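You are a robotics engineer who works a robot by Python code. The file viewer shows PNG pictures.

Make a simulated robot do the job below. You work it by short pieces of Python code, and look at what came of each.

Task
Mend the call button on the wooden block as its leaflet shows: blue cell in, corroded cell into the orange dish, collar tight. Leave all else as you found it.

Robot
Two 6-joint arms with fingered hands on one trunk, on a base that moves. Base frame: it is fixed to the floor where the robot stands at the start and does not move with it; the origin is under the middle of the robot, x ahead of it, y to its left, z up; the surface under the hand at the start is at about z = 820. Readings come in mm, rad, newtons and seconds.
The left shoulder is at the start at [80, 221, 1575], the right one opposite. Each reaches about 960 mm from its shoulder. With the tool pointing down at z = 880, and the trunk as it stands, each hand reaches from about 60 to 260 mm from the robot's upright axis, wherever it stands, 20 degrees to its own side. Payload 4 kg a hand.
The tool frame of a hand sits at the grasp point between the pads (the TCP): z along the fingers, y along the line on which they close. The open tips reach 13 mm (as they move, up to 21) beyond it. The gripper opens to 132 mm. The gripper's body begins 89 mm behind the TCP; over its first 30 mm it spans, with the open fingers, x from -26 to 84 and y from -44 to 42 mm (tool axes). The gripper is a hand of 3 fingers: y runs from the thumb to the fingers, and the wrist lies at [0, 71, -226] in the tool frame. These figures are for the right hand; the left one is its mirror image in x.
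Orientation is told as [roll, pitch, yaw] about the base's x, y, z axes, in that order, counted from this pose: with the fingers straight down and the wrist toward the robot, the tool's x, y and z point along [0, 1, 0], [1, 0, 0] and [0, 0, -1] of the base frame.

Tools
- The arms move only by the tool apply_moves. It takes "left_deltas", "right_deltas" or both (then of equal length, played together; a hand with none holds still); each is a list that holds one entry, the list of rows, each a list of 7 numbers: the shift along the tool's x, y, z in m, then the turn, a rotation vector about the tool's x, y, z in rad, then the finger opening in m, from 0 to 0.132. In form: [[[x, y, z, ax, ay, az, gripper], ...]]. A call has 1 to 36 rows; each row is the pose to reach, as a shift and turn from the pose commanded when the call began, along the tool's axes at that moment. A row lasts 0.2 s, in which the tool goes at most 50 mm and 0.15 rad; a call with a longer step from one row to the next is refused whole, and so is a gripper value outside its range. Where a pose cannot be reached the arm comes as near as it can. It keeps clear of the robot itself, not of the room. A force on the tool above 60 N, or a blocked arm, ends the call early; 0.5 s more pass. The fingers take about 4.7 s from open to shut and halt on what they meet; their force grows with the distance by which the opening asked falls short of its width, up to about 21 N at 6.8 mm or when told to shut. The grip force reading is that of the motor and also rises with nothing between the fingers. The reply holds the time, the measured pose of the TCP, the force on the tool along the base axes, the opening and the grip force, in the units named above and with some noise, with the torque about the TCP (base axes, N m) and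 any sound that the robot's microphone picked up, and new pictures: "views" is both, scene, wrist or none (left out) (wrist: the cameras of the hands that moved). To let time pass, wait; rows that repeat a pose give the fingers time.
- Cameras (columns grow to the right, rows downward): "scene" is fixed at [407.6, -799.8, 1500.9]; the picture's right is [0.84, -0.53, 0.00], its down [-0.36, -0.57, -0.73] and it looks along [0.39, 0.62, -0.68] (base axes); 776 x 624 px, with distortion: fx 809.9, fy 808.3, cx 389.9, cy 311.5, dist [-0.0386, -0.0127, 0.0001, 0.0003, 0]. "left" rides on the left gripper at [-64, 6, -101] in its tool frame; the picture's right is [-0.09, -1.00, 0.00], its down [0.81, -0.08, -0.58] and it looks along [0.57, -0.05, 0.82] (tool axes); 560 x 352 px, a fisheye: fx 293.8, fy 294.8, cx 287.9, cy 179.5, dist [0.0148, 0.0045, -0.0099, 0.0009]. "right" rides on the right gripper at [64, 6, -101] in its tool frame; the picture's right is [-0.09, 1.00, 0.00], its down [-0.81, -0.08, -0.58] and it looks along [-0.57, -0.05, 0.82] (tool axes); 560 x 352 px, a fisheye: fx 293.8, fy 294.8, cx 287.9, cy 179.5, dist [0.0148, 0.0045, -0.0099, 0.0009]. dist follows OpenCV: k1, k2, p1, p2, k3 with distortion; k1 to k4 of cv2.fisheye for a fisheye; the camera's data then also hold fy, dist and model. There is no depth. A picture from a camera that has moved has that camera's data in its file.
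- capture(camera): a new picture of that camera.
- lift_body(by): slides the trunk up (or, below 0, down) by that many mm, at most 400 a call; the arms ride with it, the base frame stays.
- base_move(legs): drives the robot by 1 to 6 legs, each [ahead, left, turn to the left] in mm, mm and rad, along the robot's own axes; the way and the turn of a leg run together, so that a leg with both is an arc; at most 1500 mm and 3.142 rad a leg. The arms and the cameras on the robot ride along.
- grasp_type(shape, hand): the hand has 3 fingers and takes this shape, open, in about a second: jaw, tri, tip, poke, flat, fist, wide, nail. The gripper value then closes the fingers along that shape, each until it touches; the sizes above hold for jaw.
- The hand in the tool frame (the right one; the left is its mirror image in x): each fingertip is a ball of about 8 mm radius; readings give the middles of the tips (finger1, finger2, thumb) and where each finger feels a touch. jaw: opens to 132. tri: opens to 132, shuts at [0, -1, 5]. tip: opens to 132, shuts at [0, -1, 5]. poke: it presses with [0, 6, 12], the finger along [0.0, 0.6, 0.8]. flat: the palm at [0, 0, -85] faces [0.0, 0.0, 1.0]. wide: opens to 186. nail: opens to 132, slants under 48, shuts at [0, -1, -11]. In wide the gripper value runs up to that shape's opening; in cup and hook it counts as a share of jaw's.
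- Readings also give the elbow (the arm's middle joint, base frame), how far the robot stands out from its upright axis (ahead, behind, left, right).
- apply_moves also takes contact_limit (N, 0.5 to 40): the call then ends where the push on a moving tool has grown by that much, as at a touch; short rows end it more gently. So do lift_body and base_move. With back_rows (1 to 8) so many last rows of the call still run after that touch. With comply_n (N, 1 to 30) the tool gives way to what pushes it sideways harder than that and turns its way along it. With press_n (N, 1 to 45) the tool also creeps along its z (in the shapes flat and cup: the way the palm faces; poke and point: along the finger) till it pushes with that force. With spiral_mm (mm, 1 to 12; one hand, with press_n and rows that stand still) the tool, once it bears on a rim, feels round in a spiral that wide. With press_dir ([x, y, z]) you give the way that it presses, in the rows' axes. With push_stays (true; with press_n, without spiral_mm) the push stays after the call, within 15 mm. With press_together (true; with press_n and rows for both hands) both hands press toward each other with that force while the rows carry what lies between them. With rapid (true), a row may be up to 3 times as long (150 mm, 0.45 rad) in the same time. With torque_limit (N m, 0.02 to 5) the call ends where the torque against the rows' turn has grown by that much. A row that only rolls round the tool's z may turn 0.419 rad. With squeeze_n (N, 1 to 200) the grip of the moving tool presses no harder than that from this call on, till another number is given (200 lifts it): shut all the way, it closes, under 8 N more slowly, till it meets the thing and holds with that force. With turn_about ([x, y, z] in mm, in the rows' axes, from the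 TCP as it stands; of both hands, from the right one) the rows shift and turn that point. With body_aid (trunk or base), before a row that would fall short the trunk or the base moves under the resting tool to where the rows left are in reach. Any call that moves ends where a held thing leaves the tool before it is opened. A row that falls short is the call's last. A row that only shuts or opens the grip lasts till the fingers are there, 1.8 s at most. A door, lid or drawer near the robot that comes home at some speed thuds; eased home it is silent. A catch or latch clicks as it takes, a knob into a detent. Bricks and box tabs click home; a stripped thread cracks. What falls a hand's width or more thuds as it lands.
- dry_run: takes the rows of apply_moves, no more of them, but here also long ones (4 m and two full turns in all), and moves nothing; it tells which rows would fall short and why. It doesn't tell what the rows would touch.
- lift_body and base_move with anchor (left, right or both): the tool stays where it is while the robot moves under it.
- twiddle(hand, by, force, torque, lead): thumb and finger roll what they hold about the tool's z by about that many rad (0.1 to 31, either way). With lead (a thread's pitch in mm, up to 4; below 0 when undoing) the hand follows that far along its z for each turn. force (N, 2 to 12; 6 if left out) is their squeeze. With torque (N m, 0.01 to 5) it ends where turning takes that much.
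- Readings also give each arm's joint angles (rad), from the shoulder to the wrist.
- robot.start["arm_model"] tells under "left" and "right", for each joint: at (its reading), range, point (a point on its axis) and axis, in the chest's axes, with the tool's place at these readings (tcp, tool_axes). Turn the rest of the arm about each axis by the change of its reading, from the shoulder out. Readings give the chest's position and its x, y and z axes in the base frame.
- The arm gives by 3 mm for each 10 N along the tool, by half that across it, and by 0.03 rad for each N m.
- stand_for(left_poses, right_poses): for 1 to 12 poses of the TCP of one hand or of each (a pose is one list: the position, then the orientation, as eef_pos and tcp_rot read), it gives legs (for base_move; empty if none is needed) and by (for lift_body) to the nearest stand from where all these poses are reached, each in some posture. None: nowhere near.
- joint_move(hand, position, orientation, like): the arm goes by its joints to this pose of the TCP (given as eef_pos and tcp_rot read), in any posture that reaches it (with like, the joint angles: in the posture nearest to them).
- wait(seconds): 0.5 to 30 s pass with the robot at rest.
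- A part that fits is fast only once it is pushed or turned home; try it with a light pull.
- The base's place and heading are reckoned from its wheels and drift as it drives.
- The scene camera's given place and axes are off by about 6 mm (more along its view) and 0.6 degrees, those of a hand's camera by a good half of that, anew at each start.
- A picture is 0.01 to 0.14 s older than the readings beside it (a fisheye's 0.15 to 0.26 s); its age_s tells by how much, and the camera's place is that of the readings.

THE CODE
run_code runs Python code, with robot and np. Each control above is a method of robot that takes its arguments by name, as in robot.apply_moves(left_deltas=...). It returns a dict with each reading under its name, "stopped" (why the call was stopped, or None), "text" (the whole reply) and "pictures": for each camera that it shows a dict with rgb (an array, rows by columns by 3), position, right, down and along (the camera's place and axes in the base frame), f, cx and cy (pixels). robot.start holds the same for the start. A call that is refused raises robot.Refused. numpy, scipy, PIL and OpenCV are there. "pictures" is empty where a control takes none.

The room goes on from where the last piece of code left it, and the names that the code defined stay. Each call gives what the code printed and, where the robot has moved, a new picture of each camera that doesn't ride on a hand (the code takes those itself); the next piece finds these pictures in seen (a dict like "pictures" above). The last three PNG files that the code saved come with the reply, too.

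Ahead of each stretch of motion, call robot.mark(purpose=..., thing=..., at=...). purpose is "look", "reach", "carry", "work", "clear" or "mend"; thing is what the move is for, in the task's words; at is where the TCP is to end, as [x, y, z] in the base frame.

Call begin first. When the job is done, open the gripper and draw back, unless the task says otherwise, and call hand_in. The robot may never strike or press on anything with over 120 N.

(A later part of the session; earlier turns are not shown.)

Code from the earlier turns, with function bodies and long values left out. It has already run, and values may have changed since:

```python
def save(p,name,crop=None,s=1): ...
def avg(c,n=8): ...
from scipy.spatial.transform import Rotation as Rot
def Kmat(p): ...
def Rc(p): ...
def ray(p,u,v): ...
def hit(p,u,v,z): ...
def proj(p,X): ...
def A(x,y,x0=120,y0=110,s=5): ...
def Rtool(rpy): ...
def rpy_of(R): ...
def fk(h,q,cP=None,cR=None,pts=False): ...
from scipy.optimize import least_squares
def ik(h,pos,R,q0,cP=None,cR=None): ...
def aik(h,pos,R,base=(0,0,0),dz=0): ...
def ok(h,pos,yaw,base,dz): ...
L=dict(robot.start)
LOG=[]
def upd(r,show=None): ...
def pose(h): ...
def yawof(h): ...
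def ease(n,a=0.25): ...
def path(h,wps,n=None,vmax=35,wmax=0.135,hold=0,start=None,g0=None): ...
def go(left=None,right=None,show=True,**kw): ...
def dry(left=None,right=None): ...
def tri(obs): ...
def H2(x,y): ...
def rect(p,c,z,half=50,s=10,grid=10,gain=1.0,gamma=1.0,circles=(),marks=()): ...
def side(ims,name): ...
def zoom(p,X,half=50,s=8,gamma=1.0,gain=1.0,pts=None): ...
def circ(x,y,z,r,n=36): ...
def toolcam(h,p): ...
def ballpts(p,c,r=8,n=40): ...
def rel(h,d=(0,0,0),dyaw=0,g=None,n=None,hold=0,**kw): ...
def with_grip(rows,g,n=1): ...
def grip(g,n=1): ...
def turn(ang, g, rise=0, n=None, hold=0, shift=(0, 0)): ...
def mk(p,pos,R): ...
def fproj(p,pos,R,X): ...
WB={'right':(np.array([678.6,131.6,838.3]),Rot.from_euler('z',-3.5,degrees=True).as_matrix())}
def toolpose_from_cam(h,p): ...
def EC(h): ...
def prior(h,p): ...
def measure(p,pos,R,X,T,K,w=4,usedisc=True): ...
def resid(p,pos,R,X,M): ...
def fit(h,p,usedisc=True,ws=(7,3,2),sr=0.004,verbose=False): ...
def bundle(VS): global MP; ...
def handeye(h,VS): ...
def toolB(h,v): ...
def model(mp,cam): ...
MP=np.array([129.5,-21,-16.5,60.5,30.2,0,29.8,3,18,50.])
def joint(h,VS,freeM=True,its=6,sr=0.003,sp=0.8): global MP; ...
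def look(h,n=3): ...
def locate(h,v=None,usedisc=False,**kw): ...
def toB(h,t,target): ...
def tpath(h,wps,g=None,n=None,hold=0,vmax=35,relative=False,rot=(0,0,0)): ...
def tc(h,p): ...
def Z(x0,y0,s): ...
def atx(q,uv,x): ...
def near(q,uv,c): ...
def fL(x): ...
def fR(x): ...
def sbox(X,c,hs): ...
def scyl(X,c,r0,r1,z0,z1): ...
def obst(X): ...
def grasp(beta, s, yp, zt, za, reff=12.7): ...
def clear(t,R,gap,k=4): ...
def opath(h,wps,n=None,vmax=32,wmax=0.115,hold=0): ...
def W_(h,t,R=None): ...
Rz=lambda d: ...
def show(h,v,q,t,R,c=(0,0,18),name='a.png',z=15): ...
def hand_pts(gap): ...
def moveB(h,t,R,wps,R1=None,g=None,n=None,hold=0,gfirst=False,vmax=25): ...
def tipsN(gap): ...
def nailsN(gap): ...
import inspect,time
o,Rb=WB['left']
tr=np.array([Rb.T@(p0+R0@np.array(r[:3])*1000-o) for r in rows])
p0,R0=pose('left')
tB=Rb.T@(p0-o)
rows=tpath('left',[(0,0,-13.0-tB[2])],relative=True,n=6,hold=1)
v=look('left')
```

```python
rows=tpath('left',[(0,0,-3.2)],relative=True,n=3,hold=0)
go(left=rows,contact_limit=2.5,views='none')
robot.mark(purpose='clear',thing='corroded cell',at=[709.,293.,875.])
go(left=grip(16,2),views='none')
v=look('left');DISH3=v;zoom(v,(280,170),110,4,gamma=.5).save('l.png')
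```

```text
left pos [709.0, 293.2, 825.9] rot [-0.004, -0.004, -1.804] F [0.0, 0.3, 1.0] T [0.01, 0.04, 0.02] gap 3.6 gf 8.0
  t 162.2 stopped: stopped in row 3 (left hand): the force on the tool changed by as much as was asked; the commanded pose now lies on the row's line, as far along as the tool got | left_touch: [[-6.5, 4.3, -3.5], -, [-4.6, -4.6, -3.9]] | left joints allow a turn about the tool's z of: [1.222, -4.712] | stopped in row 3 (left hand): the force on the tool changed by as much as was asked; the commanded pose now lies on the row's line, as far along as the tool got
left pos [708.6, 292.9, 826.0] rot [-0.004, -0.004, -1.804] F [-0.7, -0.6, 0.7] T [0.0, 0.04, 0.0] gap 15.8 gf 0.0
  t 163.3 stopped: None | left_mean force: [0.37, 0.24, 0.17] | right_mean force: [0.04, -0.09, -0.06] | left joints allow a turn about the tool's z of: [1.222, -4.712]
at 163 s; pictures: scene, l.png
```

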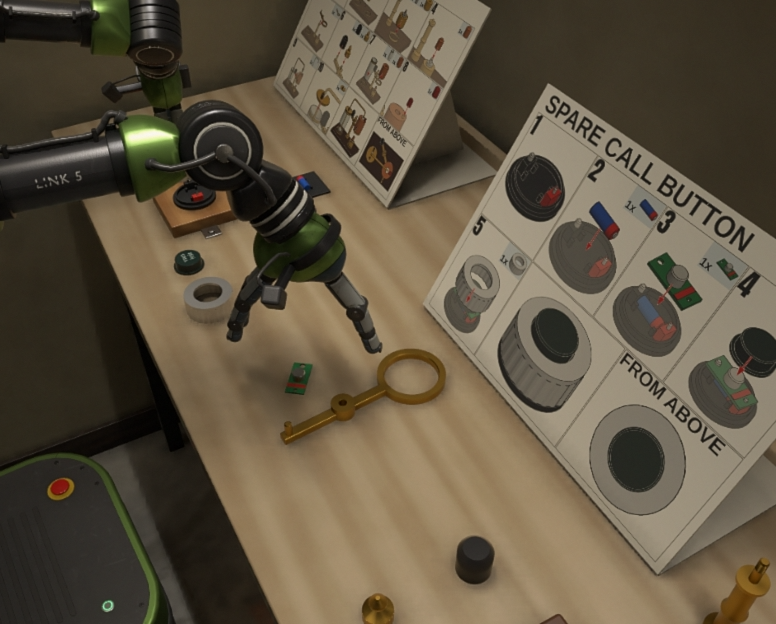

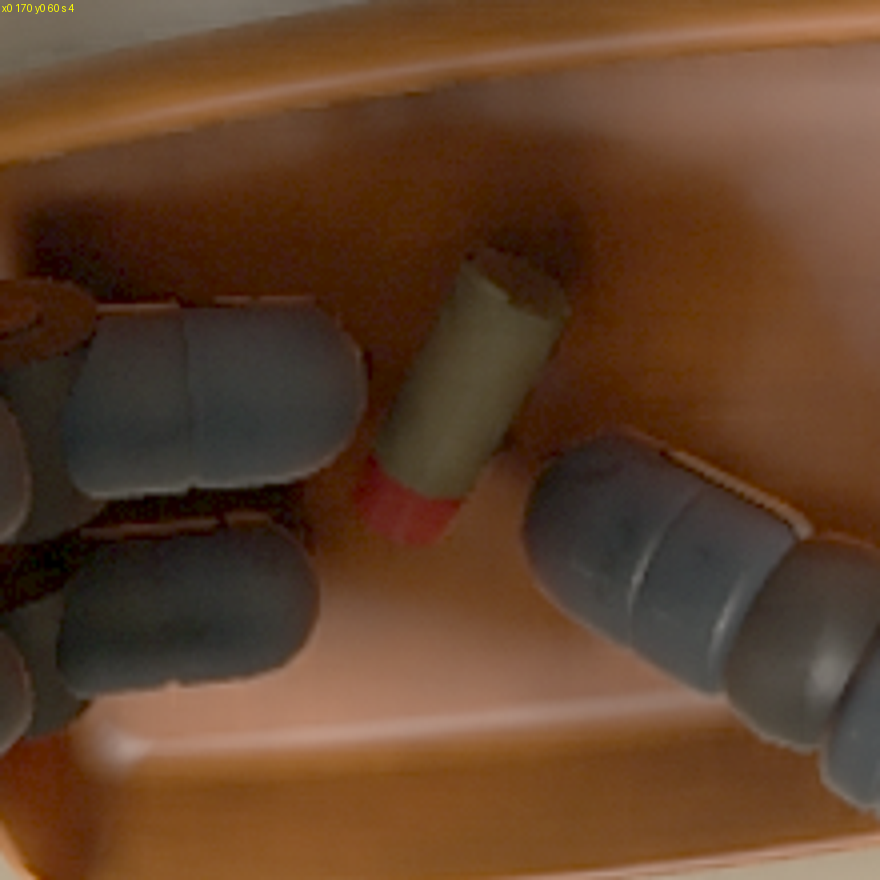

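```python
for e in LOG[-16:]:
    if 'left_eef_pos' in e:
        p=np.array(e['left_eef_pos']);R=Rb.T@Rtool(e['left_tcp_rot'])
        print(e['t'],(Rb.T@(p-o)).round(1),np.degrees(rpy_of(R)).round(1),e['left_finger_gap'],e['left_finger_force'],e['left_wrist_force'],e.get('left_touch'),e['left_fingertips'])
print(L['stands out'],L['robot x, y, heading'],L['trunk travel left (down, up)'])
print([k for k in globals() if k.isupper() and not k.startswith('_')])
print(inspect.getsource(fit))
```

```text
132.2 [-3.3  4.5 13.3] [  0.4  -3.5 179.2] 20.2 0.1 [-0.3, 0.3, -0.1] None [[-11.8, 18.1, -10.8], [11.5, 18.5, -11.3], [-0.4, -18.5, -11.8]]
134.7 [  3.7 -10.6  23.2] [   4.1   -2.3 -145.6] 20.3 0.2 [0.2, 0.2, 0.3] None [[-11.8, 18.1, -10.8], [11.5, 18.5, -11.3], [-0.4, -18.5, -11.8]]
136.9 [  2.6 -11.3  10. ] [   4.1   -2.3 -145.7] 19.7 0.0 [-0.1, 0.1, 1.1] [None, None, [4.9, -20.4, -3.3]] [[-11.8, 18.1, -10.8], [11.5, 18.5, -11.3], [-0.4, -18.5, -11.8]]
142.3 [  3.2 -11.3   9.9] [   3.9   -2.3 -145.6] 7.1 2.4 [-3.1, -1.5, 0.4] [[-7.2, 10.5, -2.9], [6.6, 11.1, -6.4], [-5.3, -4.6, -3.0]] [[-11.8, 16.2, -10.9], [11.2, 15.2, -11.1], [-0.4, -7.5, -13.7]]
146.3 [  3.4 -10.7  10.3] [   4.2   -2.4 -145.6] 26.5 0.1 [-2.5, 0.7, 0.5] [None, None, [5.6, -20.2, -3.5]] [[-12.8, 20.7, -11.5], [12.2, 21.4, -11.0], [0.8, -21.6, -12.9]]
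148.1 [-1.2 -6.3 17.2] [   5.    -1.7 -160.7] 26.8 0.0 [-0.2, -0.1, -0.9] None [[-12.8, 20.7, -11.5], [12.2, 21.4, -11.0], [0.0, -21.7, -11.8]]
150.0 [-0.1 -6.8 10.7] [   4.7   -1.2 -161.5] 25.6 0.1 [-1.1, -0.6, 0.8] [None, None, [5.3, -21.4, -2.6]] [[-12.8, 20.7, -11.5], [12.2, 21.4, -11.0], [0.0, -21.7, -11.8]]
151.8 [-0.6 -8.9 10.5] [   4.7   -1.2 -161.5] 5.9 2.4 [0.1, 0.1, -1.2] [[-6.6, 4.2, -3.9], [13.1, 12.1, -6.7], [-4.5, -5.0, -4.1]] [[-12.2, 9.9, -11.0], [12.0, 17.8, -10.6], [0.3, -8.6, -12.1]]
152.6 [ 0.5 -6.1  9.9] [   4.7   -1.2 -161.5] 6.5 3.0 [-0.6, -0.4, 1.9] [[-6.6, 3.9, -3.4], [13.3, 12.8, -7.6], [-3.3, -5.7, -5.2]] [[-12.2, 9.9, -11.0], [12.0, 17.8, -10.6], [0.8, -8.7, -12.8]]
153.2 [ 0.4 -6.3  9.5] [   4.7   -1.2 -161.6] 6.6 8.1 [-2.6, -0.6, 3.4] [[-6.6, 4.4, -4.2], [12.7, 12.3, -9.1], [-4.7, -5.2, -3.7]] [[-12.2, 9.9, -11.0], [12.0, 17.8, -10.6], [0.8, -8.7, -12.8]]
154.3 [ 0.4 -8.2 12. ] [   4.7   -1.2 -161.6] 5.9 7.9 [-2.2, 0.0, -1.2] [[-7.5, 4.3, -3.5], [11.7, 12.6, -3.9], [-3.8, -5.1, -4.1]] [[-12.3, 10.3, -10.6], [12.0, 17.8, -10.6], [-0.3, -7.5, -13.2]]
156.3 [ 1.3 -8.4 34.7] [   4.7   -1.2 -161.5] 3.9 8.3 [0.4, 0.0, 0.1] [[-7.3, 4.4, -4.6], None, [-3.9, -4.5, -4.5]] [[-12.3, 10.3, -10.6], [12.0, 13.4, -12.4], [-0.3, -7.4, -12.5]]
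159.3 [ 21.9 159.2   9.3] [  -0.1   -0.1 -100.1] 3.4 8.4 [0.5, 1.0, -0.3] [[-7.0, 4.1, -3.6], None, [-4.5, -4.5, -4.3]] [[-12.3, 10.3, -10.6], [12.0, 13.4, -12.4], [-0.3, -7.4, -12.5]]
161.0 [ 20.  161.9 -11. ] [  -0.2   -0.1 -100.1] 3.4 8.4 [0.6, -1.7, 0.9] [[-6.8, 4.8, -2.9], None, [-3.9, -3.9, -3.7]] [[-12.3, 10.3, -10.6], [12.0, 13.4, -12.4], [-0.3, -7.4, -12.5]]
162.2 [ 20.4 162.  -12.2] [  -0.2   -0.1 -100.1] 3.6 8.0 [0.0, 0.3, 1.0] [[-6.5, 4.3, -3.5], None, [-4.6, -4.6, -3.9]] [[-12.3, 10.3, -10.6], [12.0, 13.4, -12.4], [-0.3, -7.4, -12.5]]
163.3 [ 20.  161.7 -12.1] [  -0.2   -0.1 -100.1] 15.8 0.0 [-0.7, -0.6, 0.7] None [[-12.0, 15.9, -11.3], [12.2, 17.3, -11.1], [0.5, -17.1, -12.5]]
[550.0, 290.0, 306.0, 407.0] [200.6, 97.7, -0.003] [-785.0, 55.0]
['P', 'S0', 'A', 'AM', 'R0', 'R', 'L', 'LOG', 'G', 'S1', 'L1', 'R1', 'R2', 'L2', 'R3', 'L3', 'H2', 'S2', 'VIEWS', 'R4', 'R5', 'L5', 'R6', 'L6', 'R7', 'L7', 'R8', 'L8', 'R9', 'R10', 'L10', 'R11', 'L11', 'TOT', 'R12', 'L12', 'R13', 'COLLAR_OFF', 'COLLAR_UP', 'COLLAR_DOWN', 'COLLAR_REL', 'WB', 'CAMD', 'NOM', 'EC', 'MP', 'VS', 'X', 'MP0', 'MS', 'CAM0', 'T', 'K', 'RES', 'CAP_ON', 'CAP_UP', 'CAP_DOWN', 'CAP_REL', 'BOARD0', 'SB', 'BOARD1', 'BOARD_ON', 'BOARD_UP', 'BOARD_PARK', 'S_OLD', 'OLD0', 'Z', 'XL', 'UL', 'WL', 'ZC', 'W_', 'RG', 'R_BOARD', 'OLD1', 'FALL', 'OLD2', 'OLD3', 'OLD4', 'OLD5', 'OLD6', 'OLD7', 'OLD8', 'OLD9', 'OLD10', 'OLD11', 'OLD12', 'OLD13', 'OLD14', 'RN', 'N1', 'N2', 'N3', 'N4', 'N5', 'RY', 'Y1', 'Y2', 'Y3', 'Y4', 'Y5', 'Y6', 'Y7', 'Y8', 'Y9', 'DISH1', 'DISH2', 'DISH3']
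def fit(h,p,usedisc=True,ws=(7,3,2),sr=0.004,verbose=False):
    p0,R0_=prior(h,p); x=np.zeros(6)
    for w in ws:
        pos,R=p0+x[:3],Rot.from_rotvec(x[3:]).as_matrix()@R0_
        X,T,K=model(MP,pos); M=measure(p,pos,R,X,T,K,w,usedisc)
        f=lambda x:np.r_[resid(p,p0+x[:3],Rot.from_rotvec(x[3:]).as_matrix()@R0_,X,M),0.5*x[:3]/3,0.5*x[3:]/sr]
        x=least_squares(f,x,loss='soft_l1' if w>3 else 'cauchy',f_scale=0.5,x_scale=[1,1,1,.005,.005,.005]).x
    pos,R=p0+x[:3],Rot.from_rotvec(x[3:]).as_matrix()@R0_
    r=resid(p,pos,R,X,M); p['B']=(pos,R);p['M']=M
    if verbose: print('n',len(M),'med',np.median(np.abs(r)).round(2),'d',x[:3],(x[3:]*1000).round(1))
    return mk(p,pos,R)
at 163 s; pictures: none, as the robot has not moved
```

```python
def RB(r,p,y): return Rtool(np.radians([r,p,y]))
def poseW(h,t,R):
    p,Rw=W_(h,t,R);return [float(x) for x in (*p,*rpy_of(Rw))]
ps=[poseW('left',(158.6,-30,25),RB(4.6,-1.7,-161)),poseW('left',(158.6,-30,-14),RB(4.6,-1.7,-161)),poseW('left',(-.7,6.8,36),RB(4.6,-1.7,19)),poseW('left',(-.7,6.8,9),RB(4.6,-1.7,19))]
print(robot.stand_for(left_poses=ps)['text'])
def seq(h,lst):
    p0,Rs=pose(h);rows=[];prev=np.zeros(3)
    for t,R in lst:
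        p,Rw=W_(h,t,R);rv=Rot.from_matrix(Rs.T@Rw).as_rotvec();a=np.linalg.norm(rv)
        if a>1 and np.linalg.norm(rv*(1-2*np.pi/a)-prev)<np.linalg.norm(rv-prev): rv=rv*(1-2*np.pi/a)
        prev=rv;rows.append([float(x) for x in(*(Rs.T@(p-p0)/1000),*rv,.02)])
    return rows
for pit in(-1.7,0,3):
  print('pitch',pit)
  dry(left=seq('left',[((20,161,30),RB(0,0,-100)),((158.6,-30,25),RB(4.6,-1.7,-161)),((158.6,-30,-14),RB(4.6,-1.7,-161)),((158.6,-30,20),RB(4.6,-1.7,-161)),((70,-10,34),RB(4.6,pit,-70)),((-.7,6.8,34),RB(4.6,pit,-20)),((-.7,6.8,30),RB(4.6,pit,19)),((-.7,6.8,22),RB(4.6,pit,19)),((-.7,6.8,9),RB(4.6,pit,19))]))
print(L['left_joint angles'],[j['range'] for j in robot.start['arm_model']['left']['joints']] if 'joints' in robot.start['arm_model']['left'] else robot.start['arm_model']['left'])
```

```text
legs: [[225.0, 0.0, 0.0]]
by: 0.0
pitch -1.7
left hand would fall short: row 6, 7, 8, 9 (row 6: joint 5 at its end (1 is at the shoulder); short by 60.0 mm and 0.716 rad; the last pose is in reach with the trunk moved by 50.0 mm; with body_aid the robot looks for a place from which the rows are in reach)
left fingertips at the last pose, as now bent (base frame): [[578.0, 318.0, 870.0], [572.0, 341.0, 872.0], [543.0, 320.0, 871.0]]
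pitch 0
left hand would fall short: row 6, 7, 8, 9 (row 6: joint 5 at its end (1 is at the shoulder); short by 56.0 mm and 0.681 rad; the last pose is in reach with the trunk moved by 50.0 mm; with body_aid the robot looks for a place from which the rows are in reach)
left fingertips at the last pose, as now bent (base frame): [[578.0, 317.0, 869.0], [572.0, 341.0, 873.0], [543.0, 320.0, 871.0]]
pitch 3
left hand would fall short: row 6, 7, 8, 9 (row 6: joint 5 at its end (1 is at the shoulder); short by 49.0 mm and 0.593 rad; the last pose is in reach with the trunk moved by 50.0 mm; with body_aid the robot looks for a place from which the rows are in reach)
left fingertips at the last pose, as now bent (base frame): [[578.0, 317.0, 869.0], [573.0, 340.0, 873.0], [543.0, 319.0, 871.0]]
[-0.223, 0.15, 0.0, 1.189, -0.709, -1.391, -1.426] {'at': [0.30456, 0.77493, 0.0, 0.45797, -0.20403, -1.89927, -0.30316], 'range': [[-1.8675, 1.8675], [-1.15192, 2.16421], [0.0, 0.0], [0.03491, 2.56563], [-2.86234, 2.86234], [-2.00713, 2.00713], [-3.00197, 3.00197]], 'point': [[73.8, 219.5, 104.2], [74.2, 219.6, 0.6], [149.6, 243.3, -79.5], [351.3, 306.6, -239.7], [438.0, 333.9, -311.4], [647.6, 399.7, -387.7], [602.9, 399.7, -441.6]], 'axis': [[-0.0037, -0.0008, 1.0], [0.2999, -0.954, 0.0004], [0.0, 0.0, 0.0], [0.2999, -0.954, 0.0004], [-0.9012, -0.2832, 0.328], [0.2303, -0.9542, -0.191], [0.6382, -0.0001, 0.7699]], 'slides': [False, False, False, False, False, False, False], 'tcp': [578.3, 399.8, -613.8], 'tool_axes': [[-0.0005, 1.0, 0.0006], [1.0, 0.0005, 0.006], [0.006, 0.0006, -1.0]]}
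at 163 s; pictures: scene
```

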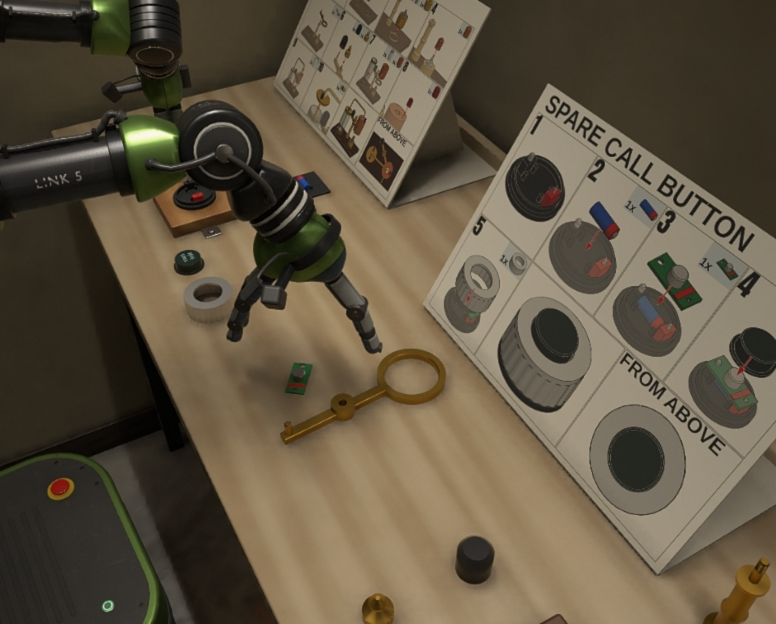

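```python
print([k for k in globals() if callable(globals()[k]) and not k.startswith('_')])
print(L['chest position'],L['chest axes'])
AMM=robot.start['arm_model']
def FK(h,q,dz=0,dxy=(0,0)):
    m=AMM[h];R=np.eye(3);p=np.zeros(3)
    for i in range(7):
        a=np.array(m['axis'][i],float)
        if not a.any():continue
        Ri=Rot.from_rotvec(a/np.linalg.norm(a)*(q[i]-m['at'][i])).as_matrix();c=np.array(m['point'][i])
        p=p+R@(c-Ri@c);R=R@Ri
    C=np.array(L['chest axes']).T;c0=np.array(L['chest position'])+[dxy[0],dxy[1],dz]
    return c0+C@(p+R@np.array(m['tcp'])),C@R@np.array(m['tool_axes']).T
for h in('left','right'):
    p,R=FK(h,L[h+'_joint angles']);print(p,pose(h)[0],Rot.from_matrix(R.T@pose(h)[1]).magnitude())
IDX=[0,1,3,4,5,6]
def IK(h,p,R,q0,dz=0,dxy=(0,0)):
    def f(x):
        q=np.zeros(7);q[IDX]=x;a,B=FK(h,q,dz,dxy);return np.r_[a-p,200*Rot.from_matrix(B@R.T).as_rotvec()]
    s=least_squares(f,np.array(q0)[IDX],method='lm');q=np.zeros(7);q[IDX]=s.x;return q,np.linalg.norm(s.fun)
for dz in(0,25,50):
  for pit in(-1.7,-6,-10):
    q=np.array(L['left_joint angles']);out=[]
    for t,y in[((158,-30,20),-161),((120,-20,30),-120),((70,-10,34),-70),((30,0,34),-40),((0,7,34),-20),((0,7,34),0),((0,7,34),19),((0,7,22),19),((0,7,9),19)]:
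        q,e=IK('left',*W_('left',t,RB(4.6,pit,y)),q,dz);out.append('%d:%.2f/%.2f%s'%(y,q[3],q[5],'!' if e>1 else ''))
    print(dz,pit,out)
```

```text
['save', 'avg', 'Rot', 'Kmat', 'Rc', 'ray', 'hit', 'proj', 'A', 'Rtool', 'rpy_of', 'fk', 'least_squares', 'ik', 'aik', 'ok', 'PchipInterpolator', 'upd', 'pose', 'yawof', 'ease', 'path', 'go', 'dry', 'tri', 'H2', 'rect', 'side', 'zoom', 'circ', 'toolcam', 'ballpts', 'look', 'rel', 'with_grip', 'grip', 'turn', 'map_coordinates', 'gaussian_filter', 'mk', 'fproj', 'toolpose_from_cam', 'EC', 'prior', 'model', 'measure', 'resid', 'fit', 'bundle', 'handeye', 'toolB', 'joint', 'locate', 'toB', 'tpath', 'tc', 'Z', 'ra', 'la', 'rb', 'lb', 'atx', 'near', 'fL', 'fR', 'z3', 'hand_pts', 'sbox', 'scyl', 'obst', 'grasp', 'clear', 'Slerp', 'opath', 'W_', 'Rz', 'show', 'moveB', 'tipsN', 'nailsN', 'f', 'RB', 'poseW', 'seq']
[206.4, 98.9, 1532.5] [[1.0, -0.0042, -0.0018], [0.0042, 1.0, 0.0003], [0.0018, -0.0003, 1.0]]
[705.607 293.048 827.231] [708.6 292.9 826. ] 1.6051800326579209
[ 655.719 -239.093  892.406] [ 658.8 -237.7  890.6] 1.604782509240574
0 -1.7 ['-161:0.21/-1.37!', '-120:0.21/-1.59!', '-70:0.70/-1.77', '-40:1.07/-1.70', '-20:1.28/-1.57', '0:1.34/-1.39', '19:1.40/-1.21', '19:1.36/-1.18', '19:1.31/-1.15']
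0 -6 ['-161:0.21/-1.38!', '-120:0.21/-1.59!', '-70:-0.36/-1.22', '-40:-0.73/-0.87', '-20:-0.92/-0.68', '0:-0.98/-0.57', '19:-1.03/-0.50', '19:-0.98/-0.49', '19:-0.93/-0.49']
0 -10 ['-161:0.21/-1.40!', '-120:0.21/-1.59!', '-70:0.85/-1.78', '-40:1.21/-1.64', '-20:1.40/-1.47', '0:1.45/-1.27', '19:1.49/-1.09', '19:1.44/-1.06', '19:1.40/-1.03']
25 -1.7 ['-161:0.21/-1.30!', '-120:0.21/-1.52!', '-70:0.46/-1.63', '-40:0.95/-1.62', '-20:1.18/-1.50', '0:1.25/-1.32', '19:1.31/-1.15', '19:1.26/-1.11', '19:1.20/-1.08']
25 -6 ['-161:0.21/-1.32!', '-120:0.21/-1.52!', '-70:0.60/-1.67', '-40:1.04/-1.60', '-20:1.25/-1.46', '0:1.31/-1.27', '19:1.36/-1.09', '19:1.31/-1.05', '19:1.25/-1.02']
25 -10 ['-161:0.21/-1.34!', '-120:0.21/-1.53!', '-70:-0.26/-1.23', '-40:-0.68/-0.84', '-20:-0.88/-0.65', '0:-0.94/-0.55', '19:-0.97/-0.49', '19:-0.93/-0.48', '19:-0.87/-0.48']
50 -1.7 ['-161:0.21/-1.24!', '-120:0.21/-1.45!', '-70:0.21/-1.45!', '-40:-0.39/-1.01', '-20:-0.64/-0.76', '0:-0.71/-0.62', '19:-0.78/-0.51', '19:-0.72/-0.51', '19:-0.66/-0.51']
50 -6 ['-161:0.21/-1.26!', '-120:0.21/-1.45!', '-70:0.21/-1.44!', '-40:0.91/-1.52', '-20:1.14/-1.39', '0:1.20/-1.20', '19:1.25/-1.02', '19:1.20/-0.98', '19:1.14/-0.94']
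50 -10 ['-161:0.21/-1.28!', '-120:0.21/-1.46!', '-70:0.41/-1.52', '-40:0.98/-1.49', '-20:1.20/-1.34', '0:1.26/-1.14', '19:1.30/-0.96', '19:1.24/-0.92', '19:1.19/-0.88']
at 163 s; pictures: none, as the robot has not moved
```

```python
R0=np.array([[0,1,0],[1,0,0],[0,0,-1.]]).T
for h in('left','right'):
    p_,R_=FK(h,L[h+'_joint angles']);print(p_,pose(h)[0],Rot.from_matrix(R_.T@pose(h)[1]).magnitude())
import dis
def usedglobals(f): 
    s=set();st=[f.__code__]
    while st:
        c=st.pop();s|={i.argval for i in dis.get_instructions(c) if i.opname=='LOAD_GLOBAL'};st+=[k for k in c.co_consts if hasattr(k,'co_code')]
    return s
U={}
for k,f_ in list(globals().items()):
    if inspect.isfunction(f_) and f_.__code__.co_filename.startswith('code'):
        for g_ in usedglobals(f_):
            if g_ in globals() and not callable(globals()[g_]) and not inspect.ismodule(globals()[g_]): U.setdefault(g_,[]).append(k)
print(U)
for dz in(0,25,50):
  for pit in(-1.7,-6,-10):
    q=np.array(L['left_joint angles']);out=[]
    for t,y in[((158,-30,-14),-161),((158,-30,20),-161),((120,-20,30),-120),((70,-10,34),-70),((30,0,34),-40),((0,7,34),-20),((0,7,34),0),((0,7,34),19),((0,7,22),19),((0,7,9),19)]:
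        q,e=IK('left',*W_('left',t,RB(4.6,pit,y)),q,dz);out.append('%d:%.2f/%.2f%s'%(y,q[3],q[5],'!' if e>1 else ''))
    print(dz,pit,out)
```

```text
[705.607 293.048 827.231] [708.6 292.9 826. ] 0.004849511544461016
[ 655.719 -239.093  892.406] [ 658.8 -237.7  890.6] 0.004213315079593349
{'robot': ['avg', 'go', 'dry', 'look'], 'R0': ['Rtool', 'rpy_of'], 'AM': ['fk', 'ik', 'aik'], 'chestP': ['fk', 'aik'], 'chestR': ['fk', 'aik'], 'idx': ['ik'], 'LOG': ['upd', 'show'], 'L': ['upd', 'pose', 'yawof', 'look', 'show', 'FK'], 'G': ['path', 'go', 'rel', 'tpath', 'opath'], 'VIEWS': ['look'], 'NOM': ['toolpose_from_cam', 'EC', 'handeye', 'joint', 'fL', 'fR'], 'CAMD': ['EC', 'handeye', 'joint'], 'WB': ['prior', 'handeye', 'joint', 'toB', 'fR', 'W_', 'moveB'], 'MP': ['fit', 'bundle', 'joint'], 'CAM0': ['joint'], 'MS': ['joint'], 'MP0': ['joint'], 'pl': ['fL'], 'XL': ['fL'], 'UL': ['fL'], 'WL': ['fL'], 'OLD0': ['fR'], 'ZC': ['grasp'], 'AMM': ['FK'], 'IDX': ['IK']}
0 -1.7 ['-161:0.21/-0.51', '-161:-0.29/-0.39', '-120:-0.39/-0.82', '-70:-0.36/-1.23', '-40:-0.47/-1.28', '-20:-0.60/-1.22', '0:-0.59/-1.21', '19:-0.62/-1.16', '19:-0.56/-1.17', '19:-0.49/-1.19']
0 -6 ['-161:0.21/-0.52!', '-161:0.61/-0.75', '-120:0.82/-1.24', '-70:0.90/-1.74', '-40:1.01/-1.95', '-20:1.13/-2.03', '0:1.11/-2.01', '19:1.12/-1.94', '19:1.07/-1.90', '19:1.01/-1.86']
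0 -10 ['-161:0.21/-0.54!', '-161:0.47/-0.73', '-120:0.82/-1.23', '-70:0.98/-1.71', '-40:1.11/-1.92', '-20:1.21/-1.99', '0:1.19/-1.97', '19:1.19/-1.91', '19:1.14/-1.87', '19:1.09/-1.83']
25 -1.7 ['-161:0.21/-0.46!', '-161:-0.04/-0.43', '-120:-0.21/-0.86', '-70:-0.18/-1.29', '-40:-0.32/-1.33', '-20:-0.47/-1.25', '0:-0.46/-1.25', '19:-0.49/-1.19', '19:-0.42/-1.21', '19:-0.34/-1.24']
25 -6 ['-161:0.21/-0.46!', '-161:0.21/-0.54!', '-120:-0.23/-0.80', '-70:-0.32/-1.14', '-40:-0.47/-1.17', '-20:-0.59/-1.10', '0:-0.58/-1.11', '19:-0.59/-1.06', '19:-0.53/-1.08', '19:-0.45/-1.10']
25 -10 ['-161:0.21/-0.48!', '-161:0.21/-0.56!', '-120:0.65/-1.13', '-70:0.85/-1.62', '-40:0.99/-1.83', '-20:1.11/-1.91', '0:1.09/-1.89', '19:1.09/-1.83', '19:1.03/-1.79', '19:0.96/-1.74']
50 -1.7 ['-161:0.21/-0.41!', '-161:0.21/-0.48!', '-120:0.21/-0.98', '-70:0.21/-1.44!', '-40:0.53/-1.73', '-20:0.74/-1.86', '0:0.72/-1.84', '19:0.76/-1.78', '19:0.66/-1.73', '19:0.53/-1.65']
50 -6 ['-161:0.21/-0.41!', '-161:0.21/-0.48!', '-120:0.31/-0.99', '-70:0.53/-1.52', '-40:0.73/-1.75', '-20:0.88/-1.85', '0:0.86/-1.82', '19:0.88/-1.77', '19:0.80/-1.72', '19:0.70/-1.65']
50 -10 ['-161:0.21/-0.42!', '-161:0.21/-0.50!', '-120:0.10/-0.87', '-70:-0.25/-1.08', '-40:-0.43/-1.08', '-20:-0.56/-1.01', '0:-0.54/-1.02', '19:-0.54/-0.98', '19:-0.47/-1.00', '19:-0.39/-1.03']
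at 163 s; pictures: none, as the robot has not moved
```

```python
ps=[poseW('left',(158.6,-30,25),RB(4.6,-1.7,-161)),poseW('left',(158.6,-30,-15),RB(4.6,-1.7,-161)),poseW('left',(-.7,6.8,32),RB(4.6,-1.7,19)),poseW('left',(-.7,6.8,9),RB(4.6,-1.7,19))]
print(robot.stand_for(left_poses=ps)['text'])
for pit,mid in((-1.7,(30,0,34)),(-1.7,(70,-5,22)),(-6,(70,-5,22))):
  print('pitch',pit,mid)
  dry(left=seq('left',[((20,161,30),RB(0,0,-100)),((158.6,-30,25),RB(4.6,-1.7,-161)),((158.6,-30,-15),RB(4.6,-1.7,-161)),((158.6,-30,20),RB(4.6,-1.7,-161)),((100,-10,25),RB(4.6,pit,-90)),(mid,RB(4.6,pit,-20)),((-.7,6.8,32),RB(4.6,pit,19)),((-.7,6.8,22),RB(4.6,pit,19)),((-.7,6.8,9),RB(4.6,pit,19))]))
print([ (e['t'],e['chest position'][2]) for e in LOG[::4] if 'chest position' in e])
```

```text
legs: [[225.0, 0.0, 0.0]]
by: 0.0
pitch -1.7 (30, 0, 34)
every row is in reach
left fingertips at the last pose, as now bent (base frame): [[698.0, 131.0, 857.0], [693.0, 154.0, 859.0], [663.0, 133.0, 858.0]]
pitch -1.7 (70, -5, 22)
every row is in reach
left fingertips at the last pose, as now bent (base frame): [[698.0, 131.0, 857.0], [693.0, 154.0, 859.0], [663.0, 133.0, 858.0]]
pitch -6 (70, -5, 22)
every row is in reach
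left fingertips at the last pose, as now bent (base frame): [[697.0, 131.0, 858.0], [692.0, 154.0, 860.0], [662.0, 133.0, 857.0]]
[(6.8, 1574.7), (16.0, 1533.0), (29.7, 1533.2), (37.7, 1532.6), (50.6, 1532.7), (59.4, 1532.7), (66.0, 1532.2), (72.8, 1532.4), (80.0, 1531.8), (88.9, 1531.7), (98.8, 1532.5), (104.3, 1532.5), (109.3, 1531.9), (114.6, 1531.9), (123.7, 1532.9), (130.4, 1532.1), (142.3, 1532.6), (151.8, 1532.6), (156.3, 1532.5), (163.3, 1532.5)]
at 163 s; pictures: scene
```

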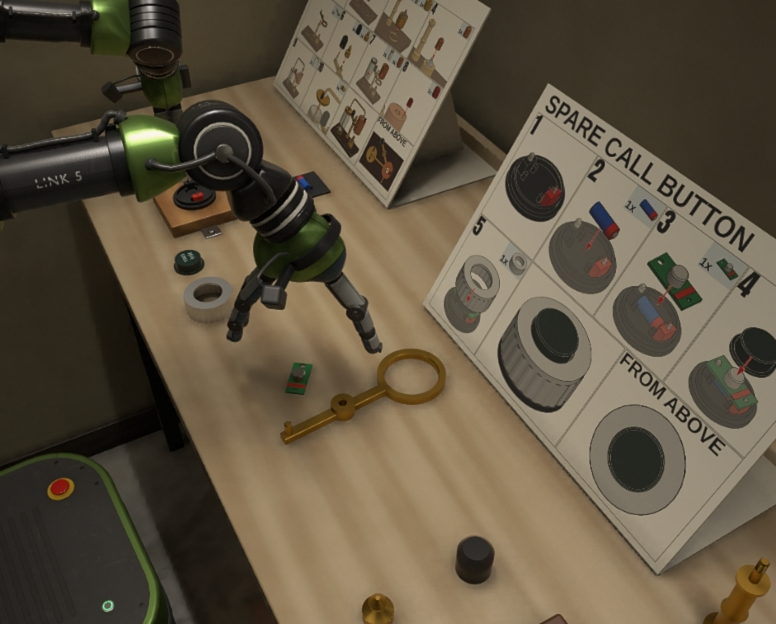

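```python
for n in ['Y1','Y2','Y3','Y4','Y5','Y6','Y7','Y8','Y9']:
    v=globals()[n]
    if 'B' in v:
        t,R=toolB('left',v);print(n,v['t'],t.round(2),np.degrees(rpy_of(R)).round(1),'cell in tool',(R.T@(np.array([0,0,13.15])-t)).round(2))
print(MP if isinstance(MP,dict) else np.round(MP,2))
def parts(gap):
    T_=tipsN(gap);N_=nailsN(gap);e=[]
    for a,b in((0,1),(2,3),(4,5)): e.append(np.linspace(N_[a],N_[b],12))
    return T_,e
def dbox(P,lo,hi):
    d=np.maximum(np.array(lo)-P,P-np.array(hi));return np.linalg.norm(np.maximum(d,0),axis=-1)+np.minimum(d.max(-1),0)
def dcell(P):
    d=np.stack([np.hypot(P[:,0],P[:,2])-5.15,np.abs(P[:,1])-14],-1);return np.linalg.norm(np.maximum(d,0),axis=-1)+np.minimum(d.max(-1),0)
def report(R,cT,off,gap):
    t=np.array([0,-off,0])-R@cT;T_,e=parts(gap)
    for nm,P_,r in[('ball1',T_[:1],8),('ball2',T_[1:2],8),('ballT',T_[2:],8),('nail1',e[0],0),('nailT',e[1],0),('nail2',e[2],0)]:
        Q=t+P_@R.T;Qa=np.c_[np.abs(Q[:,:2]),Q[:,2]]
        print(' ',nm,'cell %.1f stud %.1f post %.1f floor %.1f'%(dcell(Q).min()-r,dbox(Qa,(5.5,10.5,-6),(8.5,13.5,-.15)).min()-r,dbox(Qa,(-7,14.8,-6),(7,22,5.85)).min()-r,Q[:,2].min()-r+5.15),Q[0].round(1),Q[-1].round(1))
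for r_,p_,y_,off in((4.6,-1.7,-161,0),(14,-3.9,-162,1.5)):
    for gap in(3.8,14):
        print(r_,gap);report(RB(r_,p_,y_),np.array([-5.9,0,-4.]),off,gap)
for dz in(0,):
    q=np.array(L['left_joint angles']);out=[]
    for t,y in[((158,-30,-14),-162),((158,-30,20),-162),((120,-20,30),-120),((70,-10,34),-70),((40,0,30),-20),((0,7,30),18),((0,7,22),18),((0,7,9),18)]:
        q[3]=max(q[3],.8);q,e=IK('left',*W_('left',t,RB(14,-3.9,y)),q,dz);out.append('%d:%.2f/%.2f/%.2f%s'%(y,q[3],q[5],q[6],'!' if e>1 else ''))
    print(dz,out)
```

```text
Y1 134.7 [  4.17 -10.69  23.87] [   3.9   -2.6 -145.2] cell in tool [-11.84  -3.17   9.81]
Y2 136.9 [  3.6  -10.37   9.6 ] [   3.9   -2.5 -144.9] cell in tool [-10.28  -2.87  -4.38]
Y3 142.3 [  3.19 -10.8    9.95] [   3.8   -2.5 -144.9] cell in tool [-10.42  -3.46  -4.06]
Y4 150.0 [ 0.84 -5.58 10.3 ] [   4.5   -1.6 -161. ] cell in tool [-5.31 -0.94 -3.3 ]
Y5 151.8 [ 0.35 -6.59  9.67] [   4.6   -1.6 -161. ] cell in tool [-6.03 -1.72 -4.03]
Y6 152.6 [ 0.48 -6.1   9.14] [   4.6   -1.6 -161. ] cell in tool [-5.58 -1.42 -4.51]
Y7 153.2 [ 0.26 -6.02  8.61] [   4.5   -1.5 -161. ] cell in tool [-5.4  -1.59 -5.03]
Y8 154.3 [ 0.62 -6.47 11.22] [   4.6   -1.6 -161. ] cell in tool [-6.14 -1.47 -2.46]
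Y9 156.3 [ 0.74 -6.84 34.79] [   4.6   -1.7 -161. ] cell in tool [-8.42 -2.16 20.98]
[128.02 -22.92 -16.27  60.81  30.28  -0.01  30.18   6.33  18.26  50.38]
4.6 3.8
  ball1 cell -0.0 stud 2.4 post 4.6 floor 3.5 [-11.5   3.    6.4] [-11.5   3.    6.4]
  ball2 cell -1.2 stud 2.6 post -5.5 floor 5.5 [ -3.6 -19.6   8.3] [ -3.6 -19.6   8.3]
  ballT cell 1.2 stud 4.6 post 6.4 floor 5.1 [12.  -1.4  7.9] [12.  -1.4  7.9]
  nail1 cell -0.1 stud 2.0 post 6.4 floor 3.2 [-4.9 -0.3 -1.2] [-8.   8.5 -1.9]
  nailT cell 2.3 stud 3.2 post 7.6 floor 3.6 [ 7.3  1.6 -1.6] [10.7 -8.1 -0.7]
  nail2 cell 0.1 stud 5.4 post -3.3 floor 5.2 [ -0.2 -14.1   0. ] [  2.9 -22.9   0.8]
4.6 14
  ball1 cell 4.4 stud 5.7 post 8.3 floor 3.7 [-16.3   1.4   6.5] [-16.3   1.4   6.5]
  ball2 cell 1.9 stud 3.6 post -5.0 floor 5.6 [ -8.5 -21.2   8.5] [ -8.5 -21.2   8.5]
  ballT cell 5.4 stud 7.4 post 9.7 floor 4.9 [16.8  0.2  7.8] [16.8  0.2  7.8]
  nail1 cell 4.7 stud 5.7 post 9.9 floor 3.4 [-9.8 -2.  -1. ] [-12.8   6.9  -1.8]
  nailT cell 7.1 stud 8.0 post 11.9 floor 3.4 [12.1  3.3 -1.7] [15.5 -6.5 -0.9]
  nail2 cell 1.7 stud 2.3 post -3.0 floor 5.3 [ -5.  -15.7   0.2] [ -1.9 -24.6   0.9]
14 3.8
  ball1 cell -0.3 stud 2.2 post 5.0 floor 2.8 [-11.5   2.7   5.6] [-11.5   2.7   5.6]
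  ball2 cell 0.8 stud 5.0 post -2.5 floor 8.5 [ -4.  -19.4  11.4] [ -4.  -19.4  11.4]
  ballT cell 1.3 stud 4.6 post 6.2 floor 5.4 [11.9 -1.7  8.3] [11.9 -1.7  8.3]
  nail1 cell -0.1 stud 3.9 post 8.2 floor 1.7 [-4.9 -2.  -1.2] [-7.9  6.6 -3.4]
  nailT cell 2.4 stud 2.4 post 6.2 floor 3.5 [ 7.3 -0.2 -1.7] [10.6 -9.7  0.8]
  nail2 cell 1.4 stud 6.0 post -2.9 floor 7.5 [ -0.3 -15.4   2.3] [  2.6 -24.    4.6]
14 14
  ball1 cell 4.3 stud 5.7 post 8.6 floor 3.1 [-16.4   1.1   5.9] [-16.4   1.1   5.9]
  ball2 cell 3.8 stud 6.0 post -1.8 floor 8.9 [ -8.8 -20.9  11.7] [ -8.8 -20.9  11.7]
  ballT cell 5.3 stud 7.5 post 9.7 floor 5.1 [16.7 -0.1  7.9] [16.7 -0.1  7.9]
  nail1 cell 4.7 stud 6.9 post 11.3 floor 2.1 [-9.8 -3.6 -0.8] [-12.7   5.1  -3.1]
  nailT cell 7.2 stud 7.3 post 10.7 floor 3.1 [12.1  1.4 -2. ] [15.4 -8.2  0.5]
  nail2 cell 3.0 stud 4.5 post -2.5 floor 7.8 [ -5.2 -17.    2.7] [ -2.2 -25.6   5. ]
0 ['-162:0.53/-0.49/-2.11', '-162:0.81/-0.66/-2.23', '-120:1.01/-1.17/-1.37', '-70:0.97/-1.73/-0.61', '-20:0.77/-1.94/0.19', '18:0.91/-1.96/0.81', '18:0.87/-1.93/0.80', '18:0.79/-1.87/0.79']
at 163 s; pictures: none, as the robot has not moved
```

```python
RP=RB(14,-3.9,-162);CT=np.array([-5.8,-1.7,-4.2]);BLUE=np.array([158,-23,-11.1])
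tp=BLUE+[0,-1.5,0]-RP@CT;print(tp)
rows=opath('left',[(*W_('left',(21,160,20),RB(1,0,-103)),16),(*W_('left',(75,100,42),RB(7,-2,-128)),16),(*W_('left',tp+[0,0,20],RP),16)],hold=1)
pp,RR_=pose('left');print(np.array([Rb.T@(pp+RR_@np.array(r[:3])*1000-o) for r in rows]).round(0))
dry(left=rows)
robot.mark(purpose='reach',thing='blue cell',at=[float(x) for x in W_('left',tp)])
go(left=rows,views='none')
v,q,t,R=locate('left');BL1=v
save(v,'l.png',s=2)
show('left',v,q,t,R,c=BLUE,name='a.png',z=-11.1)
```

```text
[158.267 -31.399 -13.65 ]
[[ 20. 162.  -5.]
 [ 21. 161.  16.]
 [ 25. 155.  28.]
 [ 38. 142.  35.]
 [ 55. 124.  40.]
 [ 71. 104.  42.]
 [ 86.  85.  41.]
 [101.  64.  38.]
 [116.  40.  33.]
 [132.  15.  25.]
 [145.  -9.  16.]
 [155. -25.   9.]
 [158. -31.   6.]
 [158. -31.   6.]]
every row is in reach
left fingertips at the last pose, as now bent (base frame): [[818.0, 102.0, 853.0], [823.0, 79.0, 859.0], [853.0, 99.0, 855.0]]
left pos [835.0, 91.5, 843.7] rot [0.249, -0.07, -2.887] F [-0.7, 0.0, -1.1] T [0.02, 0.01, -0.02] gap 15.5 gf 0.2
  t 166.6 stopped: None | left joints allow a turn about the tool's z of: [0.349, -0.698]
n 31 med 0.06 d [ 1.363  1.696 -0.707] [ 0.7  1.  12.9]
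left tool in block [160.99 -28.47   5.38] [  14.02   -3.86 -161.42]
tips [[141.9, -19.7, 14.5], [150.0, -41.7, 20.0], [177.1, -20.4, 16.4]]
at 167 s; pictures: scene, l.png, a.png
```

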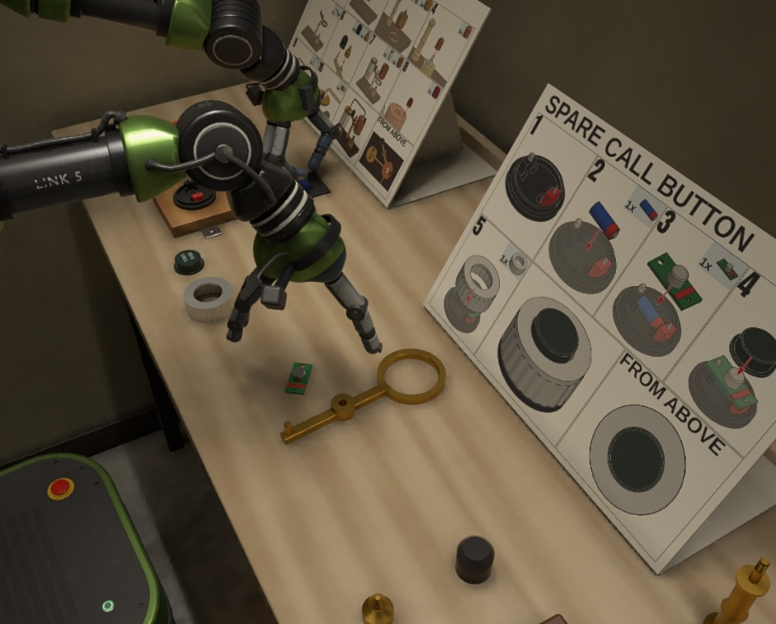

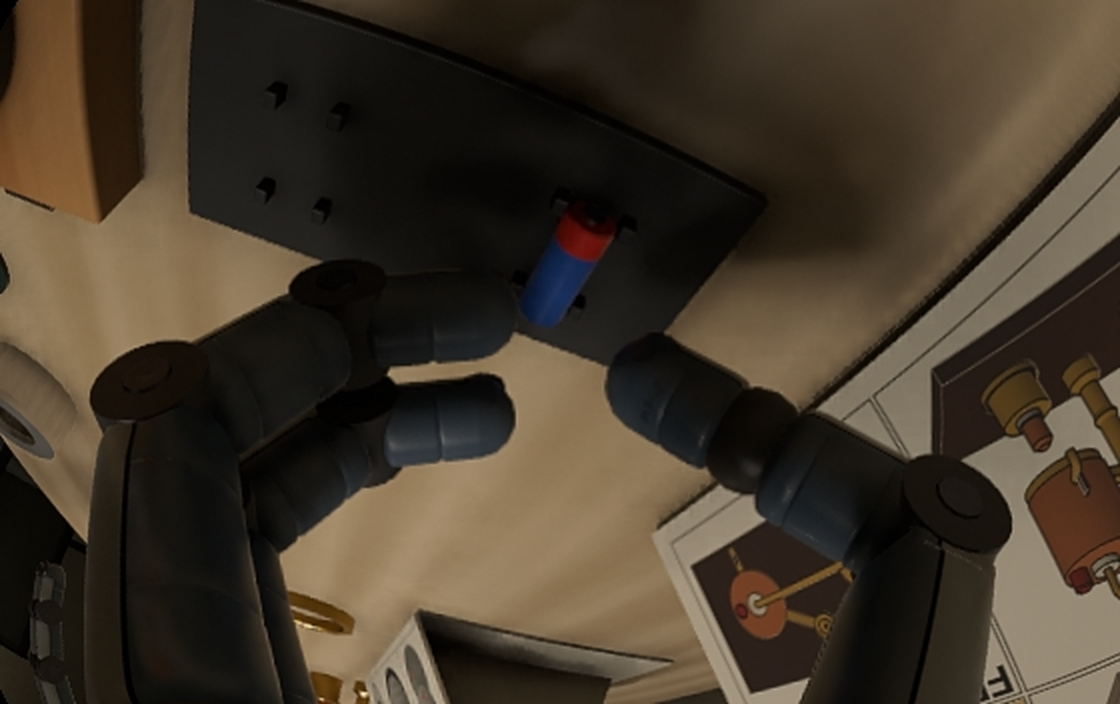

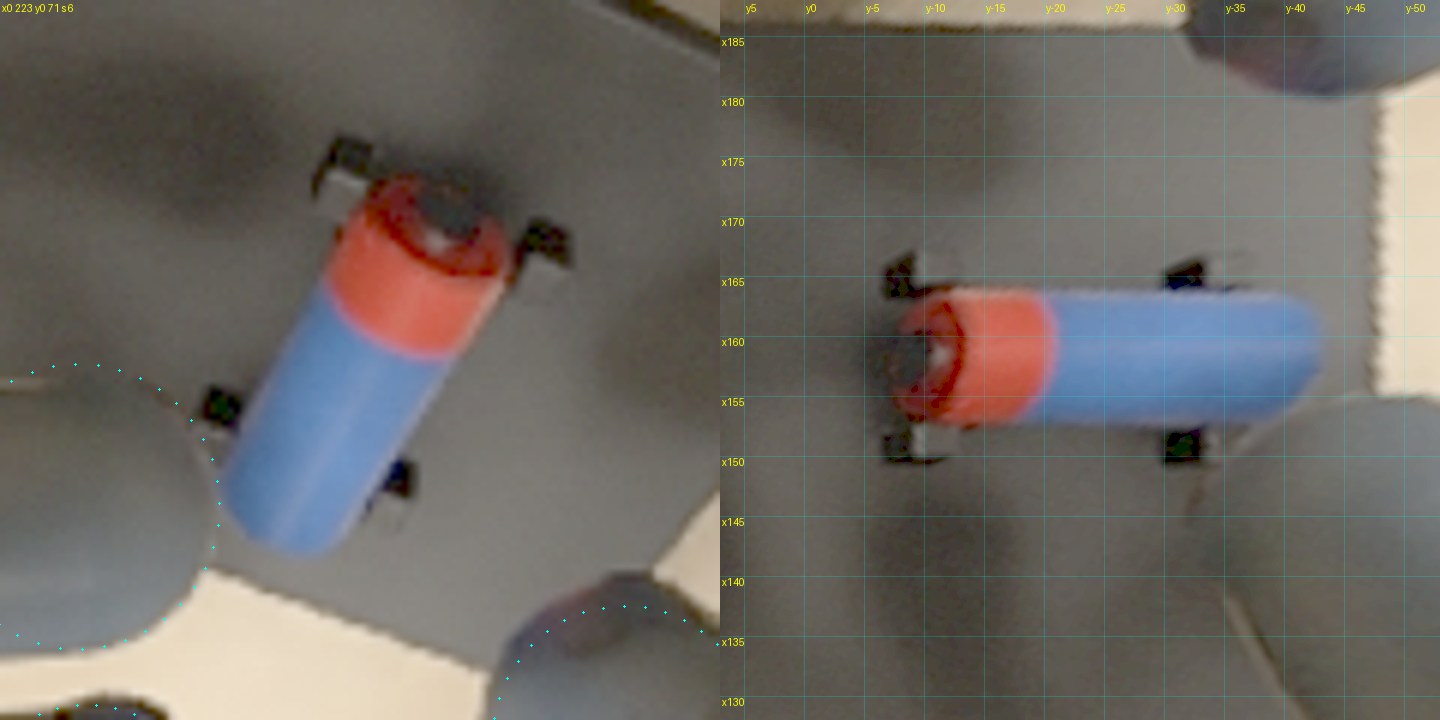

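```python
BL1=look('left',10)
v,q,t,R=locate('left',BL1,ws=(14,9,5,3,2))
def cellpts(c,ax,r=5.15,Ln=28,band=6.5):
    ax=np.array(ax,float);ax/=np.linalg.norm(ax);u=np.cross(ax,[0,0,1.]);u/=np.linalg.norm(u);w=np.cross(u,ax);a=np.linspace(0,2*np.pi,28,endpoint=False)[:,None]
    ring=r*(np.cos(a)*u+np.sin(a)*w)
    return np.vstack([c+ax*Ln/2+ring,c-ax*Ln/2+ring,c+ax*(Ln/2-band)+ring])
def boxpts(lo,hi,n=4):
    out=[]
    for k in range(3):
        for a in(0,1):
            for b in(0,1):
                p=np.zeros((n,3));p[:,k]=np.linspace(lo[k],hi[k],n);p[:,(k+1)%3]=(lo,hi)[a][(k+1)%3];p[:,(k+2)%3]=(lo,hi)[b][(k+2)%3];out.append(p)
    return np.vstack(out)
st=np.vstack([BLUE+[dx,0,0]+boxpts((sx*5.5,sy*10.5,-5.15),(sx*8.5,sy*13.5,-.15),2) for sx in(-1,1) for sy in(-1,1) for dx in(0,-60)])
zoom(q,BLUE,45,12,gamma=.45,gain=1.2,pts=np.vstack([cellpts(BLUE,(0,1,0)),st])).save('a.png')
zoom(q,(200,110),190,3,gamma=.45,gain=1.2,pts=np.vstack([model(MP,v['B'][0])[0],st])).save('b.png')
```

```text
n 31 med 0.05 d [ 1.369  1.696 -0.709] [ 0.7  1.1 12.9]
left tool in block [160.99 -28.48   5.38] [  14.02   -3.86 -161.42]
at 167 s; pictures: a.png, b.png
```

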